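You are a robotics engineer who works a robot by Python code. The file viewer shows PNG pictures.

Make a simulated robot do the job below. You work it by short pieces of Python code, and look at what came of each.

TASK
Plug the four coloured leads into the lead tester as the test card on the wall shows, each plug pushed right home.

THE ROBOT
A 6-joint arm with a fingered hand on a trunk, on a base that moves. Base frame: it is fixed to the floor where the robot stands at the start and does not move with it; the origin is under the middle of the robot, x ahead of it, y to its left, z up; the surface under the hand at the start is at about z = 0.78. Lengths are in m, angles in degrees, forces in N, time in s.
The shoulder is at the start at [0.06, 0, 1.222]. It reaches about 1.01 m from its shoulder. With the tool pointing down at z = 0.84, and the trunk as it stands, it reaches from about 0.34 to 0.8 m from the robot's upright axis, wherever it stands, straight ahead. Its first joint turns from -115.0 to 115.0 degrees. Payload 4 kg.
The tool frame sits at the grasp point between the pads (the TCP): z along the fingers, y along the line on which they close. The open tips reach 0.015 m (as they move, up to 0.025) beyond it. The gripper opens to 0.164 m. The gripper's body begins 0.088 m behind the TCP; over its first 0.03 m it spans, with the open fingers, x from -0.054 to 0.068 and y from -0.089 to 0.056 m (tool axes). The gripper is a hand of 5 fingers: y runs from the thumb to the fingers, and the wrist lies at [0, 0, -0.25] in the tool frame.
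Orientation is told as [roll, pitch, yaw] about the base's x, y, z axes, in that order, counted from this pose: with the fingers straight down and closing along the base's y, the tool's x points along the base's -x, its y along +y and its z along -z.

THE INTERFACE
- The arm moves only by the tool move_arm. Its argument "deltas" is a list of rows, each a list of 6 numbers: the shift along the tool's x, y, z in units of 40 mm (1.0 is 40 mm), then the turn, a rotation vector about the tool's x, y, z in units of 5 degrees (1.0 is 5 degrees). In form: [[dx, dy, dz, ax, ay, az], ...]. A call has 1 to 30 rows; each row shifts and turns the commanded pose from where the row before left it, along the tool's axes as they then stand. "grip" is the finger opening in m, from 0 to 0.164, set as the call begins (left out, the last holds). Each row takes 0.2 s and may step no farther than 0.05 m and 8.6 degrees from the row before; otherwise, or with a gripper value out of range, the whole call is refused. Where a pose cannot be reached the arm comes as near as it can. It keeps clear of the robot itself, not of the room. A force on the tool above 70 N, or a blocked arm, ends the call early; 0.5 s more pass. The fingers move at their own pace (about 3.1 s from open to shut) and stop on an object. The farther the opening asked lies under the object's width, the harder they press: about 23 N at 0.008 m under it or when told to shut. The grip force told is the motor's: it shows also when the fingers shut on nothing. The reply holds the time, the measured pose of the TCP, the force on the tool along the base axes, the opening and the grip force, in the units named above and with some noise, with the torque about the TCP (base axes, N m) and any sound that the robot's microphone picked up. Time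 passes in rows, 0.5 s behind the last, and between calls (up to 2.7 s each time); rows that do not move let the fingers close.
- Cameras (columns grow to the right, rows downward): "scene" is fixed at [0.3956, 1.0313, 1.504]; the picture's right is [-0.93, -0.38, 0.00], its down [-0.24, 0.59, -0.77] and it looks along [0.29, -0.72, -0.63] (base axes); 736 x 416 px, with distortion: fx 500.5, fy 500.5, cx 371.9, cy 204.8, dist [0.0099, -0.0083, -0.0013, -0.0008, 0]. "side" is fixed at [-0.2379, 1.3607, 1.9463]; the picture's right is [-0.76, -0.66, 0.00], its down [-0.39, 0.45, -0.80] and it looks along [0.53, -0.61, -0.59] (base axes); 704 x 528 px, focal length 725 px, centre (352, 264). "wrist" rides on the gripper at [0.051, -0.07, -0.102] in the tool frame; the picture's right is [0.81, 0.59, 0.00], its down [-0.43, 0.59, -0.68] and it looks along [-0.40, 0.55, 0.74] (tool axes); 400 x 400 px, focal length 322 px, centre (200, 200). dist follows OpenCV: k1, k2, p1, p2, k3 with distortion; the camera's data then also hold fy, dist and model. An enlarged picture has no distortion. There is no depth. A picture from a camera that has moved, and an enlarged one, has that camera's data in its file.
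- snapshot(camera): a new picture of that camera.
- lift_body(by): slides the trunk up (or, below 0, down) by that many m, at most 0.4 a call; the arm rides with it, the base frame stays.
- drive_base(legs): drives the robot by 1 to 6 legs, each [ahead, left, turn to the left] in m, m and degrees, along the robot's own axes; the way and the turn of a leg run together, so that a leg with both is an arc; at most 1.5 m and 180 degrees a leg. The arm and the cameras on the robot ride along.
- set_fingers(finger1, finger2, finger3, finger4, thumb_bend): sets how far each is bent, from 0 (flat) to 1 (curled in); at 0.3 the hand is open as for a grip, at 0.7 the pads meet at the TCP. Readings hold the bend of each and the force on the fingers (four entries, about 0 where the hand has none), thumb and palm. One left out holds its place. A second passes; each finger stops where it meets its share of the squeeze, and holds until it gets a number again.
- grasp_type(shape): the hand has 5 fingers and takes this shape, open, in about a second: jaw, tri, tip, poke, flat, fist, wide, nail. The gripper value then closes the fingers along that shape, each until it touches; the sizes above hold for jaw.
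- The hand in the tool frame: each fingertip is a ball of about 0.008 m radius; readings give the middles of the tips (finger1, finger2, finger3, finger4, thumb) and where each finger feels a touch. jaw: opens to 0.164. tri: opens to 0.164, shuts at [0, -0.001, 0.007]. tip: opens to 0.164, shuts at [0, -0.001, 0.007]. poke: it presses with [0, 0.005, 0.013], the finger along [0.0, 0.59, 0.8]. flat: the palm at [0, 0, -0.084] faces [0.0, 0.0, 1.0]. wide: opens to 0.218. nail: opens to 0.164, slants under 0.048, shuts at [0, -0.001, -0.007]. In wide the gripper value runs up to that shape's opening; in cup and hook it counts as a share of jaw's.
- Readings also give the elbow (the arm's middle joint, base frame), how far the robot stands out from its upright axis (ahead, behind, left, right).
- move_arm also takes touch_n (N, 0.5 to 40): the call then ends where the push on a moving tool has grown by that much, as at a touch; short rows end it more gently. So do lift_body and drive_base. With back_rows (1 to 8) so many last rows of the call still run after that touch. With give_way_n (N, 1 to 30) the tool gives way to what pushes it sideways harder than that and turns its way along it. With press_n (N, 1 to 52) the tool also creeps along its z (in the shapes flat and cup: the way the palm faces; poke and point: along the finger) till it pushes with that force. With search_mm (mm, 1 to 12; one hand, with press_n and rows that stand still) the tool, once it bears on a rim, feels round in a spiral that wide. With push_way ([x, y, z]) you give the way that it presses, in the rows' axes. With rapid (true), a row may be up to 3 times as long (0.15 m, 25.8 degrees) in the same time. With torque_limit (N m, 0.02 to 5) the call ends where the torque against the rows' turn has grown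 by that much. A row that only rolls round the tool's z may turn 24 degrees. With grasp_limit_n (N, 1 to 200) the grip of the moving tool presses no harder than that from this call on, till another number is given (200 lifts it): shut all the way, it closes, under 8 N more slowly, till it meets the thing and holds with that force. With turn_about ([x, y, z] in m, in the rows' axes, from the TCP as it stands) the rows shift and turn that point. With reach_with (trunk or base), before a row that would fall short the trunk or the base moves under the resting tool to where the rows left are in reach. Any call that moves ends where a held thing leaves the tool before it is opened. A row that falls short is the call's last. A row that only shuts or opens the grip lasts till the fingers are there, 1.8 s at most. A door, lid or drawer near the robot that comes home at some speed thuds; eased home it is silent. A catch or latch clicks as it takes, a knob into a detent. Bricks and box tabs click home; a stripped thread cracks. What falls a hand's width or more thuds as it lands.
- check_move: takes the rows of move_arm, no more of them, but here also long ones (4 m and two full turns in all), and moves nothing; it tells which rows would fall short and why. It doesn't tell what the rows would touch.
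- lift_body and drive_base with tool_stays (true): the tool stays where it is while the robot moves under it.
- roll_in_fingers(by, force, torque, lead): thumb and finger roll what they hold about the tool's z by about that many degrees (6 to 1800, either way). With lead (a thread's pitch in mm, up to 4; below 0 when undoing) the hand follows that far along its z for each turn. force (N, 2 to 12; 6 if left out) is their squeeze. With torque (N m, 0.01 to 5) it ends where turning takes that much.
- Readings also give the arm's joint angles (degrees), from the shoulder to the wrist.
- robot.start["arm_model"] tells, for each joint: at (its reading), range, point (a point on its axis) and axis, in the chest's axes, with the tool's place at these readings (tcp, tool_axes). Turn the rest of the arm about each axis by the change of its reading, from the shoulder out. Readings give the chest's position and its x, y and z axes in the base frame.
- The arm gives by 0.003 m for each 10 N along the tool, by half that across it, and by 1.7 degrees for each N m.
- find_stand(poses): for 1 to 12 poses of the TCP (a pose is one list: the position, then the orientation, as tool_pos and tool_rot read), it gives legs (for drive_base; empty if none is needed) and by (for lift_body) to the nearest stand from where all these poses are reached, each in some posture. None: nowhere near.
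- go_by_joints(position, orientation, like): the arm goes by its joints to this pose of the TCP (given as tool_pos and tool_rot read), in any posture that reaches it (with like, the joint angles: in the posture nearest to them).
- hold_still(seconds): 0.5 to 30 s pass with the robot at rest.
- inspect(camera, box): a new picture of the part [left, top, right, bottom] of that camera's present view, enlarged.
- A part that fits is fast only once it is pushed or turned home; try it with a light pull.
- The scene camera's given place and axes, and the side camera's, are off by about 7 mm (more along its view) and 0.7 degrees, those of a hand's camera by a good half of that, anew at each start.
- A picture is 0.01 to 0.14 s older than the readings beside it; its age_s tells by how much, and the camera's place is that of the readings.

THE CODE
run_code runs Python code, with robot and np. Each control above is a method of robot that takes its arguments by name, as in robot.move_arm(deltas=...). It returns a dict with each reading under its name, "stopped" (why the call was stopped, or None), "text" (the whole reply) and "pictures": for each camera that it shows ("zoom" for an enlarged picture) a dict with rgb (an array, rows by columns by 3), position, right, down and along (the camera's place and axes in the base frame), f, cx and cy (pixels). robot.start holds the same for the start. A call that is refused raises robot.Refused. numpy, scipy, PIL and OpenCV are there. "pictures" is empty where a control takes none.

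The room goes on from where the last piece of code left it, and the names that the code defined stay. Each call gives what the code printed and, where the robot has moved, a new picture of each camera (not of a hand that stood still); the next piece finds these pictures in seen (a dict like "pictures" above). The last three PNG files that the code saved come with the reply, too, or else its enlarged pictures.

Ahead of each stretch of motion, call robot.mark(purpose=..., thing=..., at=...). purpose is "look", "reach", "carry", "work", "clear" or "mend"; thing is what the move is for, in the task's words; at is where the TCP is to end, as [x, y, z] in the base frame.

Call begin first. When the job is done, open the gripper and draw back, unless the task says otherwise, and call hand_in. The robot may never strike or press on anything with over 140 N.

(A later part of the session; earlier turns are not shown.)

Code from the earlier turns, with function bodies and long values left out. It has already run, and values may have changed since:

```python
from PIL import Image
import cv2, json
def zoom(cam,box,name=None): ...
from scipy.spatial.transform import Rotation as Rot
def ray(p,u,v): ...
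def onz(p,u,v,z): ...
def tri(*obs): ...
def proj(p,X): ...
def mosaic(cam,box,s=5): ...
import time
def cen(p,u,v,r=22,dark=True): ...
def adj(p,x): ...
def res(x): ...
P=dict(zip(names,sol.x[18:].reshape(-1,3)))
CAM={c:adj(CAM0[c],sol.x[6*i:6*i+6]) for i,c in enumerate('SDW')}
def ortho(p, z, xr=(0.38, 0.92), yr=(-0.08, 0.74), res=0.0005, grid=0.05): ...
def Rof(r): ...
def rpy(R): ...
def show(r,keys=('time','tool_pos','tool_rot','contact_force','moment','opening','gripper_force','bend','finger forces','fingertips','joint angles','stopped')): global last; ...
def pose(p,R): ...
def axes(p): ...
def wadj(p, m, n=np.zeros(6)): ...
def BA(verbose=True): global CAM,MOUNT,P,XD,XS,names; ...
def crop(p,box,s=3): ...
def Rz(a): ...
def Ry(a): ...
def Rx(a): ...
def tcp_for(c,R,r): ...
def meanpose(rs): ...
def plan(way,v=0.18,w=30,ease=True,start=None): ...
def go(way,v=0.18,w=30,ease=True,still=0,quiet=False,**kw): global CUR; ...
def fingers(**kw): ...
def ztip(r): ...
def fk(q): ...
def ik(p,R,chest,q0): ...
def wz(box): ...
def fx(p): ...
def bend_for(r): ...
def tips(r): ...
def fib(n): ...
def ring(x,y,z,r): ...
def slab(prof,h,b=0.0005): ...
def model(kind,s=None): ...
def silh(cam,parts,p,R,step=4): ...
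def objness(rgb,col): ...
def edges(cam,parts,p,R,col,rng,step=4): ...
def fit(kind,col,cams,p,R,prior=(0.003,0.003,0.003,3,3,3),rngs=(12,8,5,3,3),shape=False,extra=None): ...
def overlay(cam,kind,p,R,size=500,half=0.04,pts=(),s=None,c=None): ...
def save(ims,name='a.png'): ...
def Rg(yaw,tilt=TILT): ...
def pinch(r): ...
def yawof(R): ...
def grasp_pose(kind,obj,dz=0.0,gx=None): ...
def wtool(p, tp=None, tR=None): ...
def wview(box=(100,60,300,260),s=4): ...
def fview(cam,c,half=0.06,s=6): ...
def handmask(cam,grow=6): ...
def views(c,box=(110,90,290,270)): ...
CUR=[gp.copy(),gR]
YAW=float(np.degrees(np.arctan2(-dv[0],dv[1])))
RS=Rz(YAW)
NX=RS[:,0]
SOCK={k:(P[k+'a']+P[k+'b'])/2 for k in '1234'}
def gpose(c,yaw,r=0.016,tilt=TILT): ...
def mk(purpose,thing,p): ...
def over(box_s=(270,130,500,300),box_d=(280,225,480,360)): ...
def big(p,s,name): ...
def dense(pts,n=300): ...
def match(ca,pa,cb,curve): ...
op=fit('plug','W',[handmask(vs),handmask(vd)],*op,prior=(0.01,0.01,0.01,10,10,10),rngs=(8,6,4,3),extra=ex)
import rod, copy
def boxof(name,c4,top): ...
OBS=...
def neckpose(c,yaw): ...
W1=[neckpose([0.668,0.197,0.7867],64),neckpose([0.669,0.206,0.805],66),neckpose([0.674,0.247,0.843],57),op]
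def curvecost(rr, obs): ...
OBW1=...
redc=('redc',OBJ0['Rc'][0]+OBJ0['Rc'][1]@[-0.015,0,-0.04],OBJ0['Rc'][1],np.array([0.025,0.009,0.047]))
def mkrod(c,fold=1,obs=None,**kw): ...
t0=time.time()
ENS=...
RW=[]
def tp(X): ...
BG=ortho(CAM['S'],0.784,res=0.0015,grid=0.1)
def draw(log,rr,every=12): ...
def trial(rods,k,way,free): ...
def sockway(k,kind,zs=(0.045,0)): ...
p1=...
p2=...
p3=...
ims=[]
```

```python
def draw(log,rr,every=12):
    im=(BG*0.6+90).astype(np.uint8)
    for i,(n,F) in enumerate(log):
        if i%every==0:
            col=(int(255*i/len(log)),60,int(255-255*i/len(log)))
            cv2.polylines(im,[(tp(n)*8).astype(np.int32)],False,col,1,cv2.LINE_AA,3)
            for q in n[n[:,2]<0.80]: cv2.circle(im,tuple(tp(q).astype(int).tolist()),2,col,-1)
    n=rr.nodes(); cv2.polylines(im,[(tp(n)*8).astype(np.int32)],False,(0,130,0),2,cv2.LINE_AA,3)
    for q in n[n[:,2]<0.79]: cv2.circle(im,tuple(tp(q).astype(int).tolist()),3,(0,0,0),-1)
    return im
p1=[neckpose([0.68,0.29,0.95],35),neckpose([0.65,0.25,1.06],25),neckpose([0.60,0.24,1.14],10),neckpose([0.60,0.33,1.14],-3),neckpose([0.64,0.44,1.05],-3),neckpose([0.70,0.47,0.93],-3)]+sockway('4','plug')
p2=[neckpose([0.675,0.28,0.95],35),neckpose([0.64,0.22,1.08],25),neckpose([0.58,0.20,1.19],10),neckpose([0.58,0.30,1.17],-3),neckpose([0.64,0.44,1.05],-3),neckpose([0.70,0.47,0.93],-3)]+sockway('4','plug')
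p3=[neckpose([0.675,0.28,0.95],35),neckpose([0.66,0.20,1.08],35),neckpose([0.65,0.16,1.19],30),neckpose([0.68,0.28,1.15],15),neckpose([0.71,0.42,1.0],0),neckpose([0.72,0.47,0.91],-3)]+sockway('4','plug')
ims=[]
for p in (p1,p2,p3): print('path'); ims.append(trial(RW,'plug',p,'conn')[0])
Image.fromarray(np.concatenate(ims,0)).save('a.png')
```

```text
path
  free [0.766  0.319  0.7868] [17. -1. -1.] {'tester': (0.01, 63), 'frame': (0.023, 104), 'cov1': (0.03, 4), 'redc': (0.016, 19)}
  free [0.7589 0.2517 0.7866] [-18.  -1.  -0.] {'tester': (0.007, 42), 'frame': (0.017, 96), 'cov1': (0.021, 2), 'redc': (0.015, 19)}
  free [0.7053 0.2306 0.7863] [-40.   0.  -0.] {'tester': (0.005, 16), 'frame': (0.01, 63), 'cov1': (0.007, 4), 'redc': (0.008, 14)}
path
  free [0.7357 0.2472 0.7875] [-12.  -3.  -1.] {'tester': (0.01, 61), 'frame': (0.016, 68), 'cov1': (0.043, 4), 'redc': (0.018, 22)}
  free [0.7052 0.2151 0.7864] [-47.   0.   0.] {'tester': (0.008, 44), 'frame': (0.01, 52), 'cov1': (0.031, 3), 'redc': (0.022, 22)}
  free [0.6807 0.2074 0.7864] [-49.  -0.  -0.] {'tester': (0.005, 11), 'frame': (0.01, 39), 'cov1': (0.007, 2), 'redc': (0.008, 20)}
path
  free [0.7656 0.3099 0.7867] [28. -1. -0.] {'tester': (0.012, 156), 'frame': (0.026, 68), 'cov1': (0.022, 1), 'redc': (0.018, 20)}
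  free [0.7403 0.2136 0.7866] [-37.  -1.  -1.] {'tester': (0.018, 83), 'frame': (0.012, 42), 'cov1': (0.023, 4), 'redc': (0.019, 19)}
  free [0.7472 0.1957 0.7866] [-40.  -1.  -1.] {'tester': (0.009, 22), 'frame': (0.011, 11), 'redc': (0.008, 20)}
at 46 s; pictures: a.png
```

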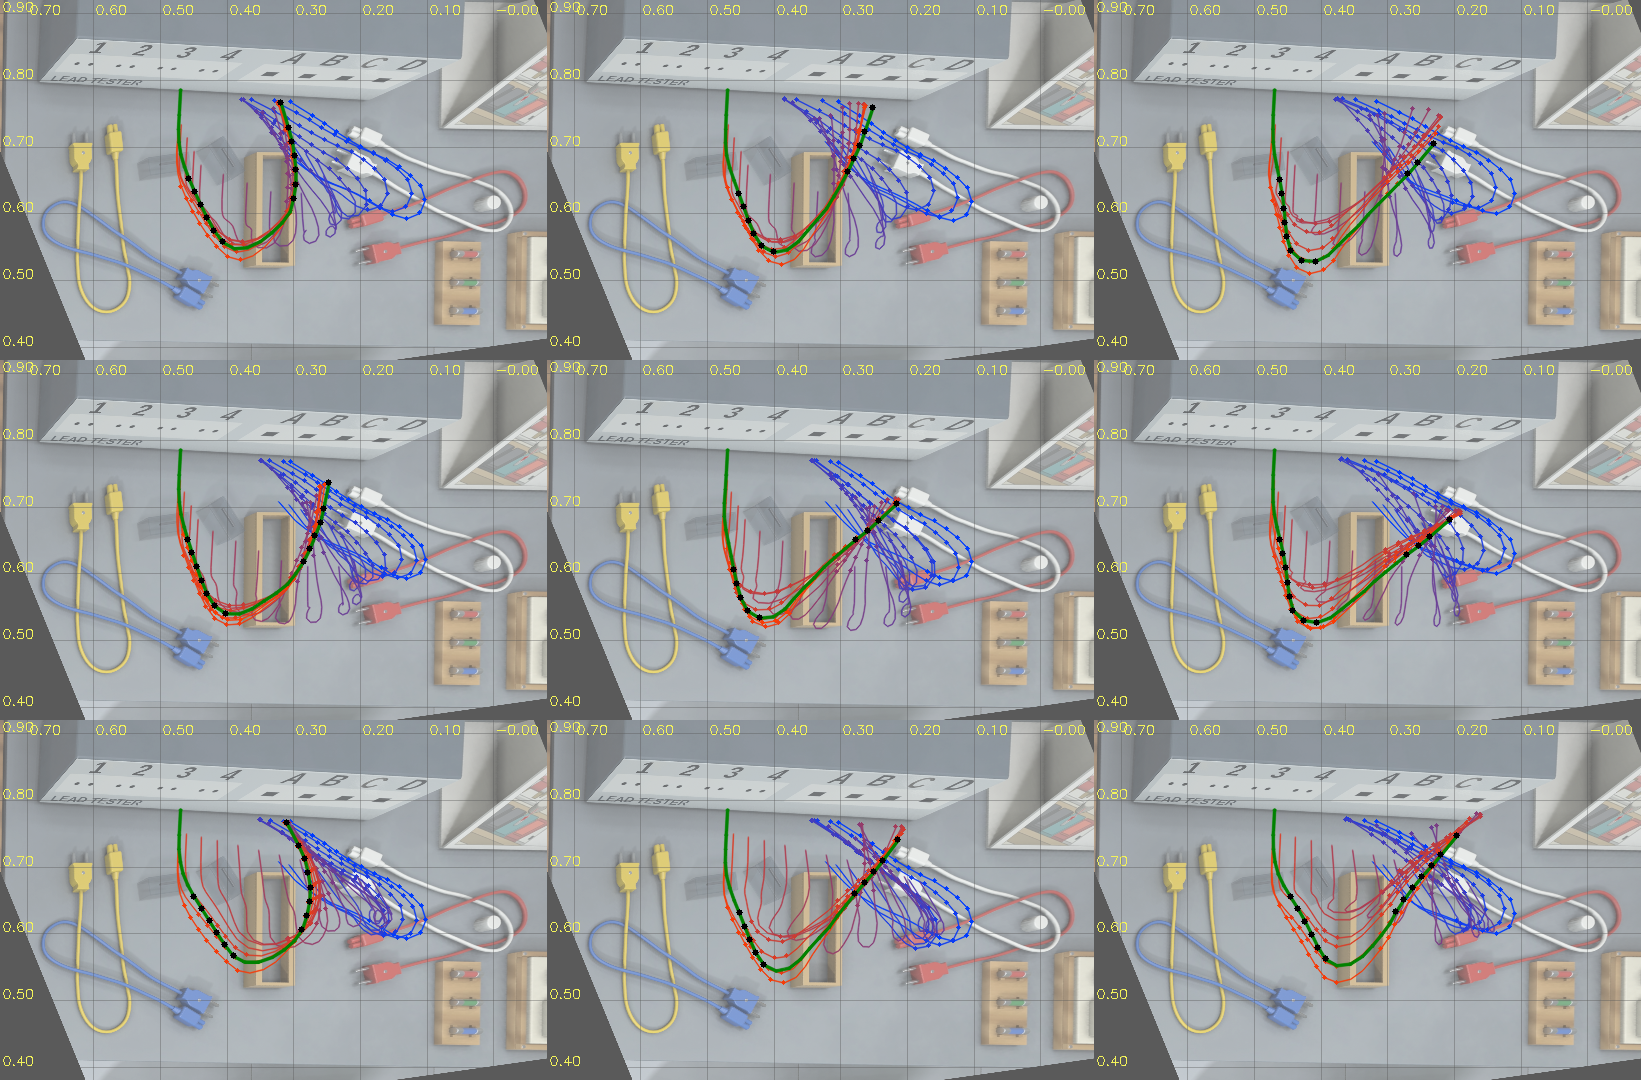

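```python
mk('carry','white lead, plug to outlet 4, cord lifted over the frame',gpose(SOCK['4']-NX*0.06,YAW)[0])
r=go([gpose([0.675,0.283,0.958],33),gpose([0.64,0.225,1.088],23),gpose([0.585,0.215,1.195],8)],v=0.12)
print(r['fingertips'])
```

```text
check: every row is in reach
fingertips at the last pose, as now bent (base frame): [[0.583, 0.229, 1.192], [0.65, 0.293, 1.264], [0.67, 0.157, 1.264], [0.59, 0.201, 1.195], [0.589, 0.215, 1.253]]
time: 50.7
tool_pos: [0.5866, 0.2141, 1.2019]
tool_rot: [32.0, -0.2, -81.7]
contact_force: [0.6, -0.3, -0.2]
moment: [-0.01, -0.04, 0.02]
bend: [0.64, 0.0, 0.0, 0.65, 1.0]
finger forces: [4.3, 0.1, 0.1, 4.3, 0.0, 0.0]
joint angles: [22.8, -15.6, 0.0, 100.8, 17.3, 67.6, -34.1]
stopped: None
* touch : [[0.0105, -0.0053, 0.0108], None, None, [-0.0081, -0.0032, 0.0099], None]
* joints allow a turn about the tool's z of : [200.0, -130.0]
rows 17 err mm [ 1.1 -1.  -1.7] deg [-0.2  -0.03  0.3 ]
[[0.0163, -0.0068, 0.01], [0.0691, 0.0944, -0.011], [-0.0694, 0.095, -0.011], [-0.0136, -0.0033, 0.0092], [0.0009, 0.0274, -0.0396]]
at 51 s; pictures: scene, wrist, side
```

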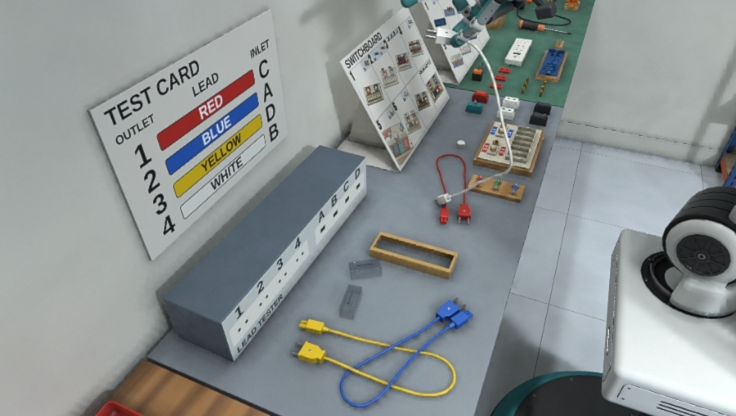

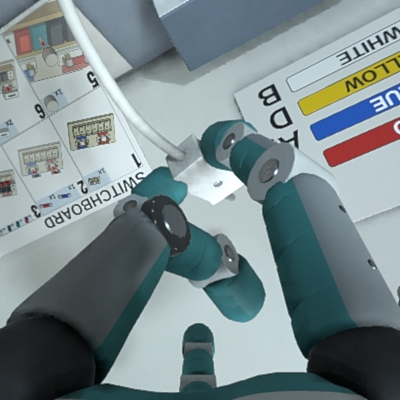

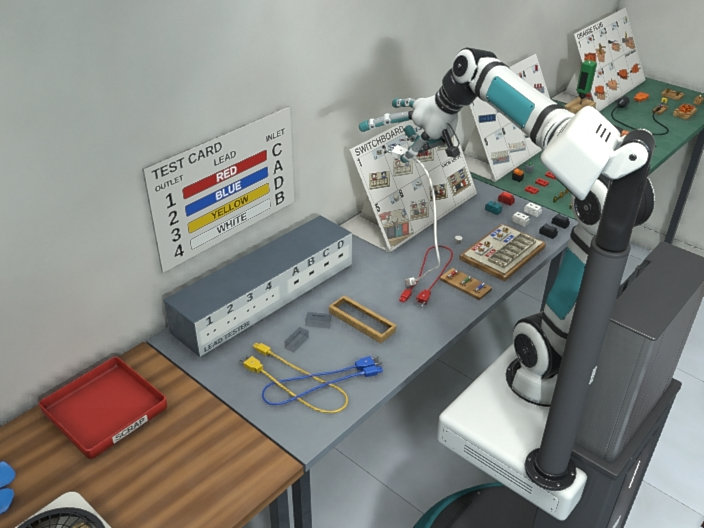

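```python
vs,vd=fx(mosaic('scene',[410,15,540,235],4)),fx(mosaic('side',[375,130,475,315],5))
W2=[neckpose([0.675,0.283,0.95],36),neckpose([0.64,0.225,1.08],26),neckpose([0.587,0.216,1.187],11)]
a,b=vs['rgb'].copy(),vd['rgb'].copy(); RW2=[]
for r0,col in zip(RW,[(255,0,0),(0,255,0),(0,0,255)]):
    rr=copy.deepcopy(r0); rr.move('plug',W2)
    for i in range(20): rr.step()
    RW2.append(rr); print(rr.end('conn')[0])
    for im,c in((a,vs),(b,vd)): cv2.polylines(im,[(proj(c,rr.nodes())*8).astype(np.int32)],False,col,1,cv2.LINE_AA,3)
Image.fromarray(a).save('a.png');Image.fromarray(b).save('b.png')
zs=fx(zoom('scene',[400,170,523,240]));zd=fx(zoom('side',[360,240,477,328]))
o_=Image.new('RGB',(1440,528));o_.paste(Image.fromarray(zs['rgb']),(0,0));o_.paste(Image.fromarray(zd['rgb']),(736,0));o_.save('c.png')
```

```text
[0.7144 0.3015 0.7891]
[0.7061 0.2779 0.7885]
[0.7075 0.2487 0.7862]
at 52 s; pictures: a.png, b.png, c.png
```

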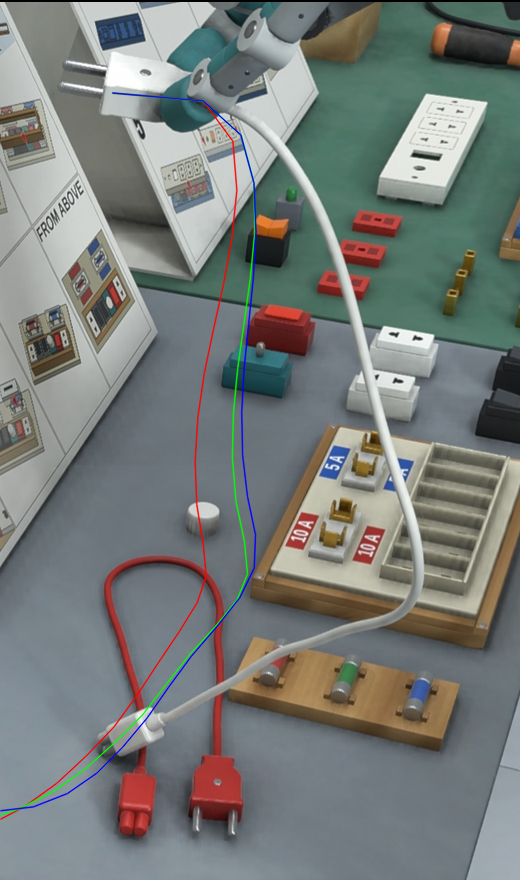

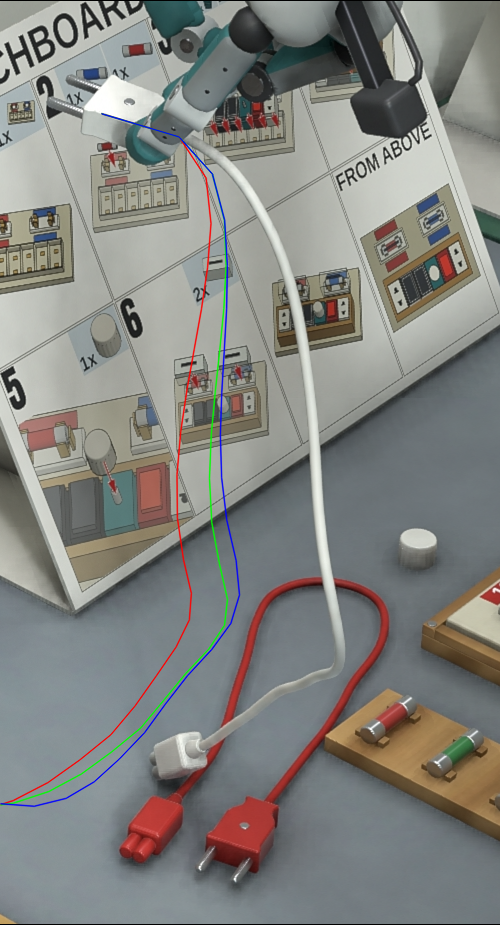

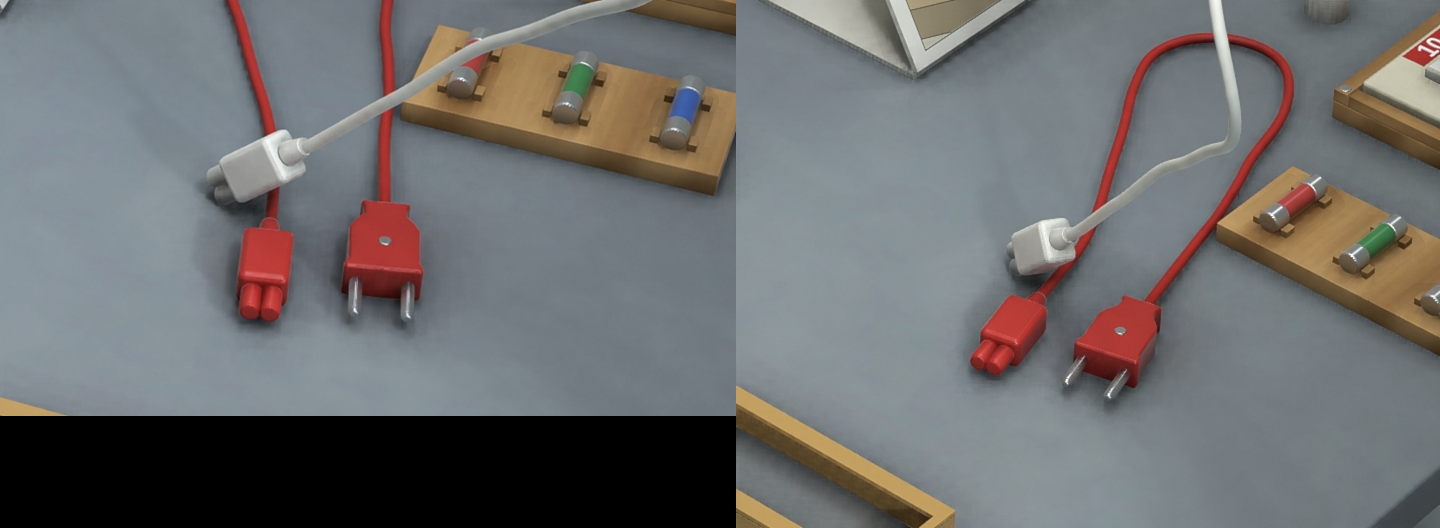

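```python
pS=np.array([(245,108),(285,150),(320,215),(345,290),(372,385),(398,470),(413,540),(416,595),(395,617),(340,630),(280,653),(225,686),(165,718)],float)
pD=np.array([(200,145),(245,185),(278,245),(298,320),(311,420),(318,520),(328,590),(338,650),(330,675),(285,690),(245,715),(205,745)],float)
def match(ca,pa,cb,curve,zr=(0.775,1.22)):
    out=[]
    for u in pa:
        o,d=ray(ca,*u); ts=(np.arange(*zr,0.0004)-o[2])/d[2]; X=o+ts[:,None]*d
        D=np.linalg.norm(proj(cb,X)[:,None]-curve[None],axis=2).min(1); i=D.argmin(); out.append(np.r_[X[i],D[i]])
    return np.array(out)
X2=match(vs,pS,vd,dense(pD,600)); print(X2, np.linalg.norm(np.diff(X2[:,:3],axis=0),axis=1).cumsum())
OBW2=[(vs,pS),(vd,pD)]
print(tri((zs,214,188),(zd,1013-736,258)))
t0=time.time()
def ev(e):
    rr=mkrod('W',obs=[redc],**e); rr.move('plug',W1); c1=curvecost(rr,OBW1); e1=rr.end('conn')
    rr.obs=OBS; rr.move('plug',W2,ds=0.006)
    for i in range(20): rr.step()
    print(e,'1:',e1[0],round(yawof(e1[1])),round(c1*1000,1),'2:',rr.end('conn')[0],round(curvecost(rr,OBW2)*1000,1)); return rr
for EI,tau,mu,mc in [(2e-4,0,0.02,0.03),(2e-4,0,0.1,0.03),(4e-4,0,0.05,0.05),(4e-4,0,0.3,0.05),(1e-4,0.001,0.05,0.03),(1e-4,0.002,0.05,0.03),(2e-4,0.001,0.05,0.05),(5e-5,0.003,0.1,0.05),(8e-4,0,0.1,0.08)]:
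    ev(dict(EI=EI,tau=tau,mu=mu,mc=mc))
print(time.time()-t0)
```

```text
[[0.5621 0.2169 1.1854 0.4819]
 [0.5453 0.2063 1.1658 0.5415]
 [0.5269 0.2054 1.1394 0.3027]
 [0.5106 0.2113 1.1102 0.6455]
 [0.4907 0.2256 1.0754 0.5491]
 [0.4714 0.2443 1.0474 0.2374]
 [0.4589 0.2501 1.0178 0.4423]
 [0.4532 0.2462 0.9874 0.2529]
 [0.4611 0.2356 0.9662 0.2348]
 [0.4889 0.1959 0.925  0.1154]
 [0.5165 0.193  0.9014 0.3191]
 [0.5435 0.1825 0.8654 0.2308]
 [0.5772 0.1628 0.8198 0.3158]] [0.028  0.0601 0.0941 0.1366 0.1755 0.2081 0.2393 0.2643 0.3279 0.3643 0.4106 0.4706]
(array([0.6131, 0.154 , 0.7826]), [0.0004, 0.0004])
Traceback (most recent call last):
  File "code49", line 20, in <module>
    ev(dict(EI=EI,tau=tau,mu=mu,mc=mc))
    ~~^^^^^^^^^^^^^^^^^^^^^^^^^^^^^^^^^
  File "code49", line 16, in ev
    rr.obs=OBS; rr.move('plug',W2,ds=0.006)
                ~~~~~~~^^^^^^^^^^^^^^^^^^^^
ValueError: operands could not be broadcast together with shapes (7,86) (6,86)
at 52 s; pictures: none, as the robot has not moved
```

```python
t0=time.time()
def ev(e):
    rr=mkrod('W',obs=[redc],**e); rr.move('plug',W1); c1=curvecost(rr,OBW1); e1=rr.end('conn')
    rr.obs=OBS; rr.Nf=None; rr.move('plug',W2,ds=0.006)
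    for i in range(20): rr.step()
    print(list(e.values()),'1:',e1[0],round(yawof(e1[1])),round(c1*1000,1),'2:',rr.end('conn')[0],round(curvecost(rr,OBW2)*1000,1),rr.nodes()[13]); return rr
for EI,tau,mu,mc in [(2e-4,0,0.02,0.03),(2e-4,0,0.1,0.03),(4e-4,0,0.05,0.05),(4e-4,0,0.3,0.05),(1e-4,0.001,0.05,0.03),(1e-4,0.002,0.05,0.03),(2e-4,0.001,0.05,0.05),(5e-5,0.003,0.1,0.05),(8e-4,0,0.1,0.08),(8e-4,0,0.1,0.15)]:
    ev(dict(EI=EI,tau=tau,mu=mu,mc=mc))
print(time.time()-t0)
```

```text
[0.0002, 0, 0.02, 0.03] 1: [0.7648 0.2898 0.7878] 39 20.2 2: [0.6207 0.0834 0.7904] 27.1 [0.5038 0.236  0.9564]
[0.0002, 0, 0.1, 0.03] 1: [0.7642 0.273  0.7879] 41 17.2 2: [0.6836 0.1985 0.7902] 22.7 [0.4975 0.2267 0.9565]
[0.0004, 0, 0.05, 0.05] 1: [0.764  0.2774 0.7873] 35 21.2 2: [0.6081 0.1306 0.7916] 8.4 [0.4635 0.2289 0.9745]
[0.0004, 0, 0.3, 0.05] 1: [0.7625 0.2411 0.7871] 34 18.7 2: [0.6528 0.1942 0.7916] 14.6 [0.4747 0.22   0.9687]
[0.0001, 0.001, 0.05, 0.03] 1: [0.7651 0.2912 0.7876] 40 18.8 2: [0.693  0.2519 0.7892] 30.0 [0.5095 0.2025 0.9521]
[0.0001, 0.002, 0.05, 0.03] 1: [0.7651 0.2909 0.7876] 40 19.2 2: [0.679  0.2544 0.7901] 27.2 [0.5014 0.1945 0.9591]
[0.0002, 0.001, 0.05, 0.05] 1: [0.7648 0.2873 0.7871] 38 19.6 2: [0.6665 0.2173 0.79  ] 16.6 [0.4829 0.205  0.9638]
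[5e-05, 0.003, 0.1, 0.05] 1: [0.765  0.2878 0.7868] 39 18.8 2: [0.6848 0.2714 0.7896] 33.0 [0.5103 0.1945 0.9541]
[0.0008, 0, 0.1, 0.08] 1: [0.7625 0.2498 0.7867] 27 22.2 2: [0.5604 0.1602 0.792 ] 15.1 [0.4285 0.2175 0.9966]
[0.0008, 0, 0.1, 0.15] 1: [0.7625 0.2468 0.7863] 26 22.3 2: [0.5846 0.1711 0.791 ] 11.7 [0.4379 0.2153 0.9898]
53.175638914108276
at 52 s; pictures: none, as the robot has not moved
```

```python
t0=time.time()
redc=('redc',np.array([0.578,0.15,0.757]),np.eye(3),np.array([0.012,0.06,0.05]))
for EI,tau,mu,mc in [(4e-4,0,0.05,0.05),(5e-4,0,0.15,0.05),(6e-4,0,0.3,0.05),(6e-4,0,0.5,0.05),(9e-4,0,0.5,0.1),(4e-4,0,0.2,0.02),(4e-4,0.001,0.2,0.03)]:
    ev(dict(EI=EI,tau=tau,mu=mu,mc=mc))
print(time.time()-t0)
```

```text
[0.0004, 0, 0.05, 0.05] 1: [0.7677 0.3237 0.7872] 56 7.3 2: [0.6081 0.1306 0.7916] 8.4 [0.4635 0.2289 0.9745]
[0.0005, 0, 0.15, 0.05] 1: [0.7679 0.3188 0.7873] 57 5.8 2: [0.6093 0.1675 0.792 ] 10.0 [0.4519 0.2207 0.981 ]
[0.0006, 0, 0.3, 0.05] 1: [0.7678 0.3129 0.787 ] 58 4.6 2: [0.5995 0.1791 0.7922] 11.3 [0.4446 0.2173 0.9858]
[0.0006, 0, 0.5, 0.05] 1: [0.7677 0.2974 0.7872] 63 4.2 2: [0.6103 0.1935 0.7922] 11.9 [0.4491 0.2162 0.9832]
[0.0009, 0, 0.5, 0.1] 1: [0.7678 0.2944 0.7864] 62 7.0 2: [0.5911 0.194  0.7921] 12.3 [0.4389 0.2131 0.9898]
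[0.0004, 0, 0.2, 0.02] 1: [0.7678 0.3177 0.7881] 58 5.6 2: [0.6178 0.1526 0.7922] 9.8 [0.4608 0.2248 0.9759]
[0.0004, 0.001, 0.2, 0.03] 1: [0.7677 0.316  0.7876] 57 5.4 2: [0.6175 0.1974 0.7918] 11.6 [0.4518 0.2035 0.982 ]
33.14002776145935
at 52 s; pictures: none, as the robot has not moved
```

```python
ENS=[dict(EI=5e-4,tau=0,mu=0.15,mc=0.05),dict(EI=6e-4,tau=0,mu=0.45,mc=0.05),dict(EI=4.5e-4,tau=0,mu=0.3,mc=0.03)]
RW2=[ev(e) for e in ENS]
p1=[neckpose([0.59,0.31,1.17],0),neckpose([0.64,0.44,1.05],-3),neckpose([0.70,0.47,0.93],-3)]+sockway('4','plug')
p2=[neckpose([0.63,0.28,1.10],10),neckpose([0.68,0.38,1.0],5),neckpose([0.71,0.46,0.92],0)]+sockway('4','plug')
p3=[neckpose([0.61,0.36,1.17],5),neckpose([0.67,0.47,1.08],5),neckpose([0.71,0.48,0.95],0)]+sockway('4','plug')
ims=[]
for p in (p1,p2,p3): print('path'); ims.append(trial(RW2,'plug',p,'conn')[0])
Image.fromarray(np.concatenate(ims,0)).save('a.png')
```

```text
[0.0005, 0, 0.15, 0.05] 1: [0.7679 0.3188 0.7873] 57 5.8 2: [0.6093 0.1675 0.792 ] 10.0 [0.4519 0.2207 0.981 ]
[0.0006, 0, 0.45, 0.05] 1: [0.7678 0.3024 0.7871] 61 3.9 2: [0.608  0.191  0.7922] 11.7 [0.448  0.2163 0.9838]
[0.00045, 0, 0.3, 0.03] 1: [0.7678 0.312  0.7878] 59 4.3 2: [0.6215 0.1797 0.7922] 10.9 [0.4568 0.2199 0.9782]
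path
  free [0.5979 0.2378 0.7864] [-76.  11.   7.] {'frame': (0.021, 55)}
  free [0.6052 0.2271 0.7861] [-73.  10.   4.] {'frame': (0.028, 48)}
  free [0.6171 0.2401 0.7869] [-68.  10.  10.] {'frame': (0.021, 61)}
path
  free [0.674  0.2487 0.7859] [-54.  11.   3.] {'frame': (0.022, 61)}
  free [0.6297 0.2124 0.7859] [-70.   8.  -0.] {'frame': (0.032, 58)}
  free [0.6758 0.2155 0.7861] [-58.   7.  -2.] {'frame': (0.029, 62)}
path
  free [0.5984 0.2577 0.7877] [-76.  12.  11.] {'frame': (0.02, 65)}
  free [0.603  0.2502 0.7871] [-73.  12.  12.] {'frame': (0.031, 58)}
  free [0.6126 0.2521 0.7892] [-71.  10.  11.] {'frame': (0.018, 64)}
at 52 s; pictures: a.png
```

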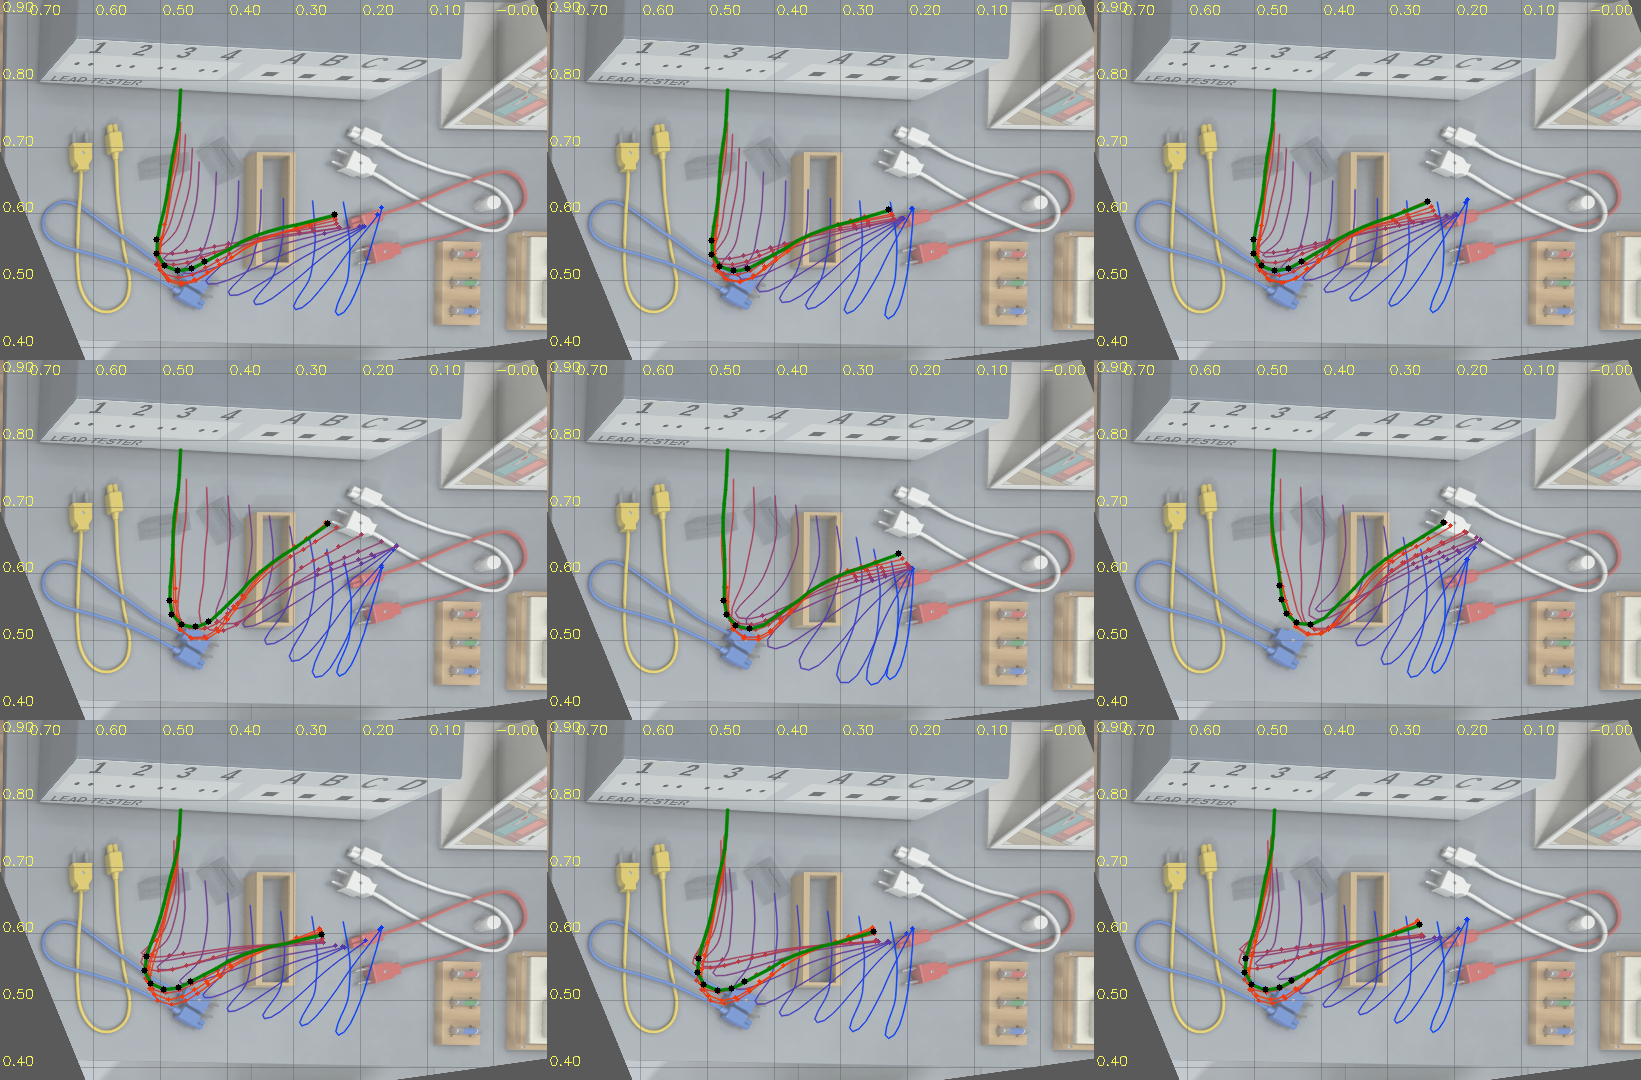

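```python
p1=[neckpose([0.66,0.27,1.13],15),neckpose([0.705,0.36,1.02],15),neckpose([0.72,0.45,0.92],5)]+sockway('4','plug')
p2=[neckpose([0.67,0.28,1.16],15),neckpose([0.72,0.36,1.06],15),neckpose([0.725,0.45,0.94],10)]+sockway('4','plug')
ims=[]
for p in (p1,p2): print('path'); ims.append(trial(RW2,'plug',p,'conn')[0])
Image.fromarray(np.concatenate(ims,0)).save('a.png')
```

```text
path
  free [0.6947 0.2523 0.7858] [-50.  11.   1.] {'frame': (0.022, 60)}
  free [0.6565 0.2168 0.7859] [-64.   8.  -1.] {'frame': (0.042, 59)}
  free [0.6959 0.2079 0.7868] [-56.   5.  -9.] {'frame': (0.033, 63)}
path
  free [0.6945 0.2579 0.786 ] [-49.  12.   3.] {'frame': (0.019, 55)}
  free [0.6552 0.2303 0.7859] [-63.  10.   1.] {'frame': (0.036, 56)}
  free [0.7648 0.3244 0.7866] [-22.  10.   7.] {'tester': (0.002, 0), 'frame': (0.037, 60)}
at 52 s; pictures: a.png
```

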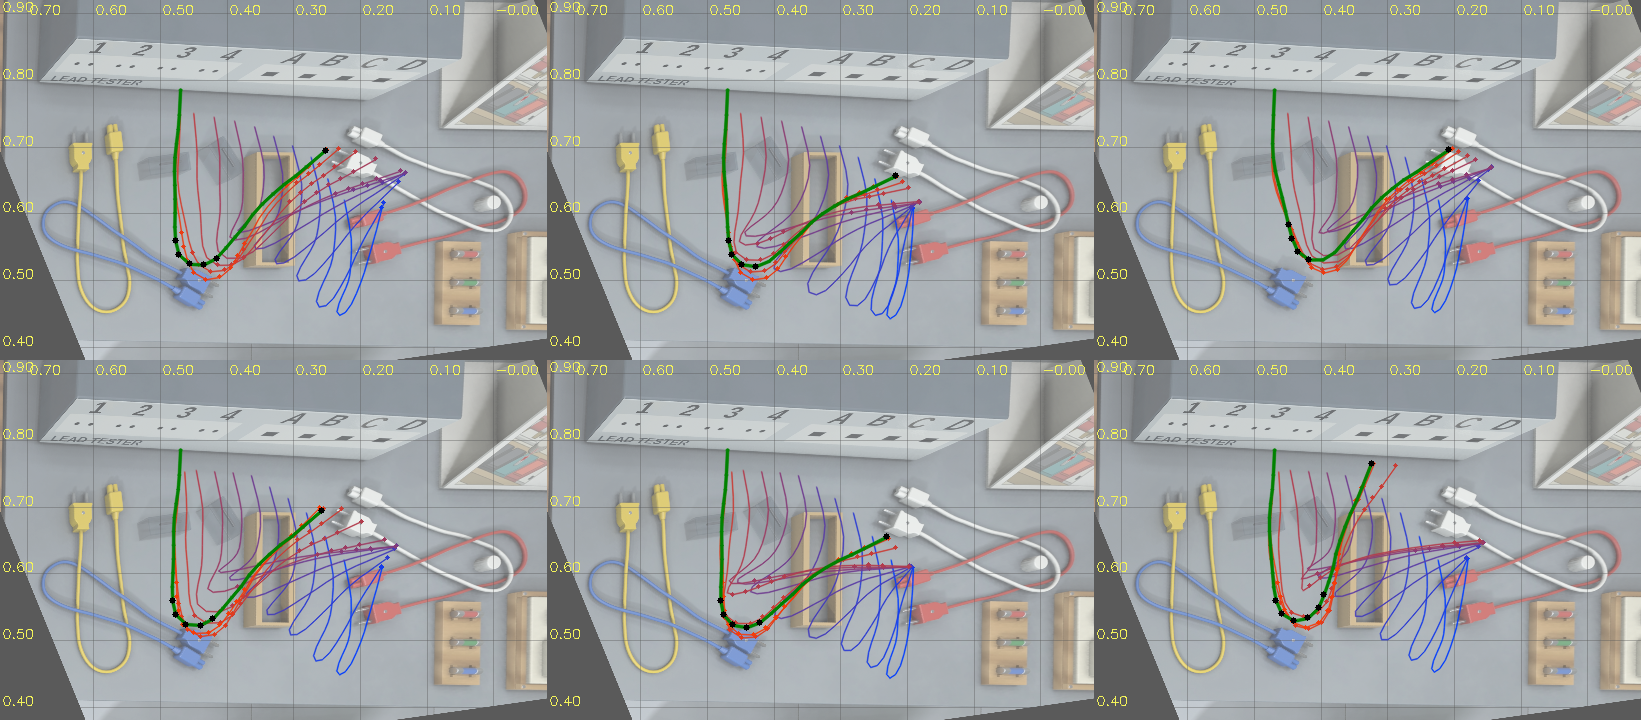

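```python
def handpose(objpose,inh):
    R=objpose[1]@inh[1].T; return (objpose[0]-R@inh[0],R)
def objpose(inh,hp=None):
    hp=hp or CUR; return (hp[0]+hp[1]@inh[0],hp[1]@inh[1])
def inhand(o,hp=None):
    hp=hp or CUR; return (hp[1].T@(o[0]-hp[0]),hp[1].T@o[1])
def ypr(R): return np.round(Rot.from_matrix(R).as_euler('ZYX',degrees=True),1)
INH=inhand(op,(np.array([0.6835,0.3015,0.8945]),Rg(38.2)))
g=objpose(INH)
wv=handmask(wview((140,110,260,230),5)); wv['k']=1.5
V=[wv,handmask(fview('scene',g[0],0.04)),handmask(fview('side',g[0],0.04))]
ow=fit('plug','W',V[:1],*g,prior=(0.003,0.003,0.003,4,4,4),rngs=(16,10,6,4,3))
of=fit('plug','W',V[1:],*g,prior=(0.003,0.003,0.003,4,4,4),rngs=(12,8,6,4,3))
save([overlay(V[0],'plug',*ow,size=600)]+[overlay(c,'plug',*of,size=600) for c in V[1:]])
```

```text
cam-based tool pos [0.5856 0.2122 1.204 ] reading [0.5866, 0.2141, 1.2019] CUR [0.586  0.2146 1.2027]
plug W p [0.6211 0.2201 1.1887] ypr [ 9.39 -2.48 -8.07] n [50] med 0.53
plug W p [0.6208 0.2221 1.1898] ypr [13.83 -5.86 -6.77] n [132, 94] med 0.42
at 52 s; pictures: a.png
```

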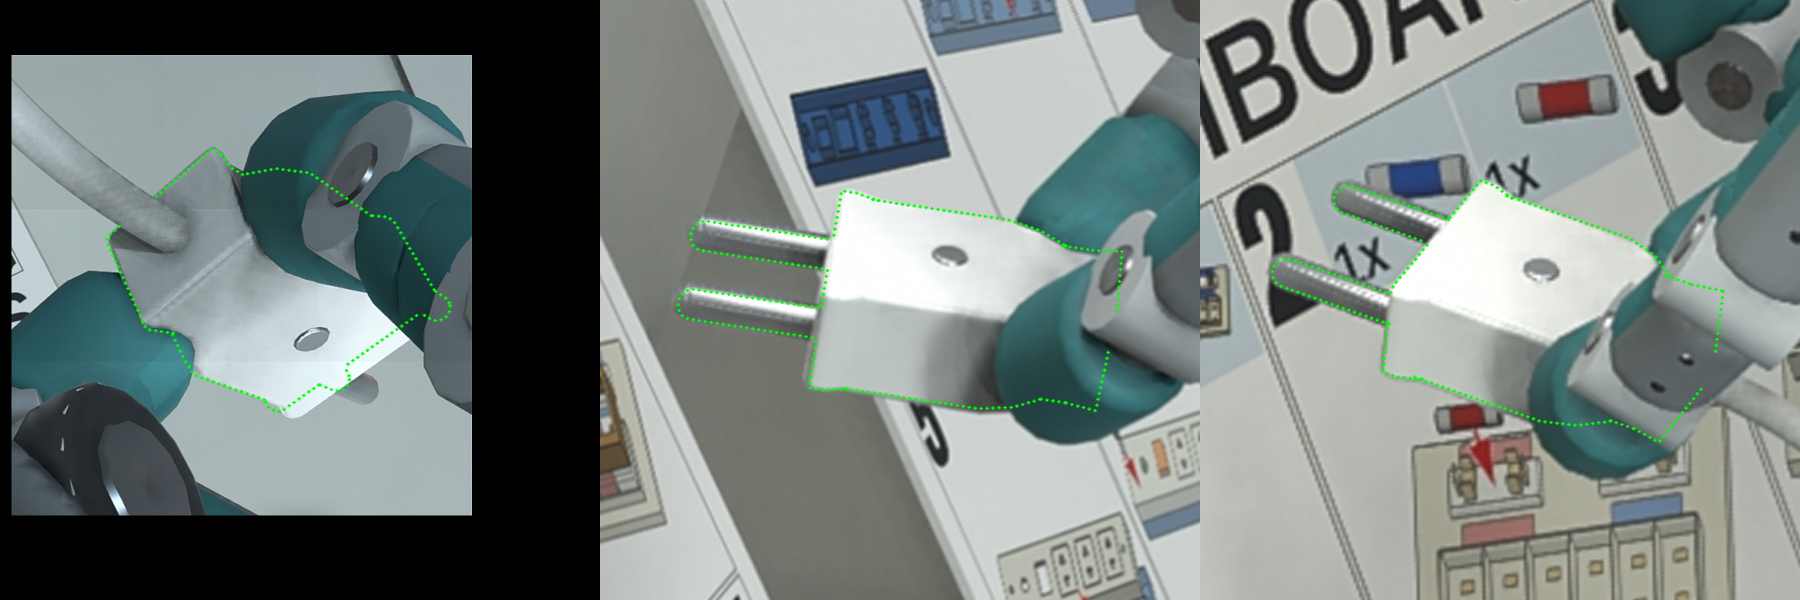

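```python
INH=inhand(of)
tgt=handpose((SOCK['4']-NX*0.036+[0,0,0.012],RS@Ry(-3)@Rx(-1.5)),INH)
print(tgt[0], tgt[0]+np.array(last['fingertips'])@tgt[1].T)
r=go([gpose([0.66,0.27,1.138],11),gpose([0.70,0.36,1.028],11),gpose([0.715,0.45,0.928],1),tgt],v=0.12)
print(r['fingertips'])
```

```text
[0.7152 0.4731 0.8605] [[0.7166 0.4904 0.8499]
 [0.8014 0.5251 0.9211]
 [0.7815 0.3885 0.9097]
 [0.7148 0.4603 0.8498]
 [0.7197 0.4693 0.9083]]
check: every row is in reach
fingertips at the last pose, as now bent (base frame): [[0.718, 0.489, 0.851], [0.803, 0.525, 0.923], [0.783, 0.389, 0.911], [0.716, 0.46, 0.851], [0.721, 0.468, 0.91]]
time: 57.9
tool_pos: [0.7175, 0.4735, 0.8601]
tool_rot: [28.7, 4.7, -98.4]
contact_force: [0.4, 0.2, 0.4]
moment: [-0.03, 0.02, 0.01]
bend: [0.64, 0.0, 0.0, 0.66, 1.0]
finger forces: [4.4, 0.0, 0.0, 4.4, 0.1, 0.0]
joint angles: [-17.7, 18.1, 0.0, 112.8, -22.2, 22.6, 45.7]
stopped: None
* touch : [[0.0095, -0.0048, 0.0109], None, None, [-0.0079, -0.0032, 0.0097], None]
* joints allow a turn about the tool's z of : [120.0, -220.0]
rows 22 err mm [ 2.3  0.4 -0.4] deg [-0.16 -0.03  0.13]
[[0.0163, -0.0068, 0.01], [0.0691, 0.0944, -0.011], [-0.0694, 0.095, -0.011], [-0.0136, -0.0033, 0.0092], [0.0009, 0.0274, -0.0396]]
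at 58 s; pictures: scene, wrist, side
```

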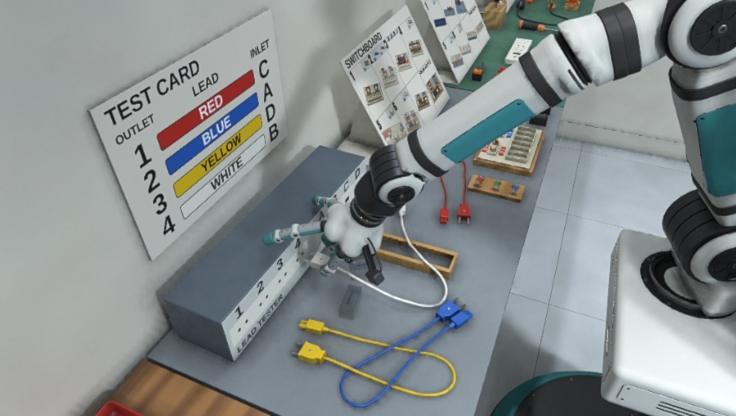

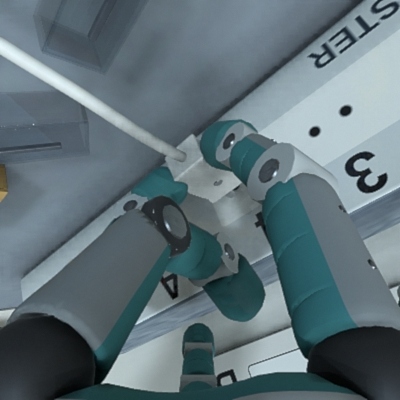

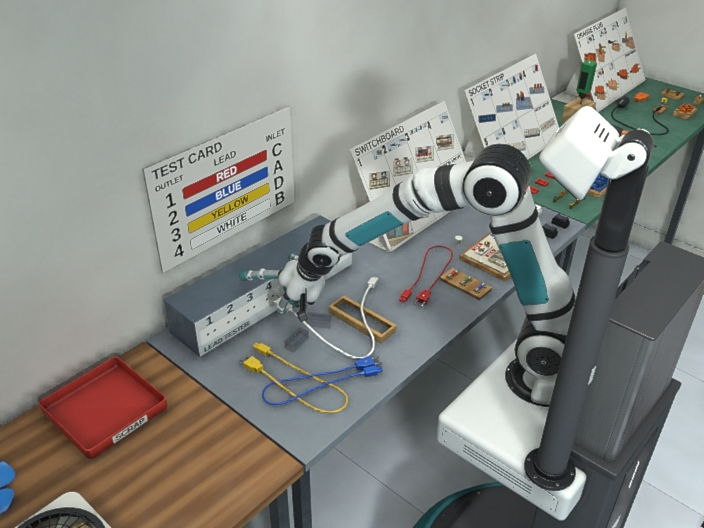

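```python
g=objpose(INH)
wv=handmask(wview((140,90,370,250),4)); wv['k']=1.5
V=[wv,handmask(fview('scene',g[0],0.05)),handmask(fview('side',g[0],0.05))]
of=fit('plug','W',V[1:],*g,prior=(0.003,0.003,0.003,4,4,4),rngs=(12,8,6,4,3))
Image.fromarray(wv['rgb']).save('b.png'); print([proj(wv,P[k]) for k in('3a','3b','4a','4b')])
save([overlay(c,'plug',*of,size=750,pts=[P['4a'],P['4b'],P['3b']],c=of[0]+NX*0.005) for c in V[1:]])
```

```text
cam-based tool pos [0.7188 0.4722 0.8622] reading [0.7175, 0.4735, 0.8601] CUR [0.7163 0.4733 0.8603]
plug W p [0.752  0.4741 0.8447] ypr [-3.   -2.55 -2.78] n [112, 70] med 0.68
[array([830.9177,  68.0889]), array([706.5395, 153.07  ]), array([482.8285, 305.7833]), array([387.0801, 371.3079])]
at 58 s; pictures: b.png, a.png
```

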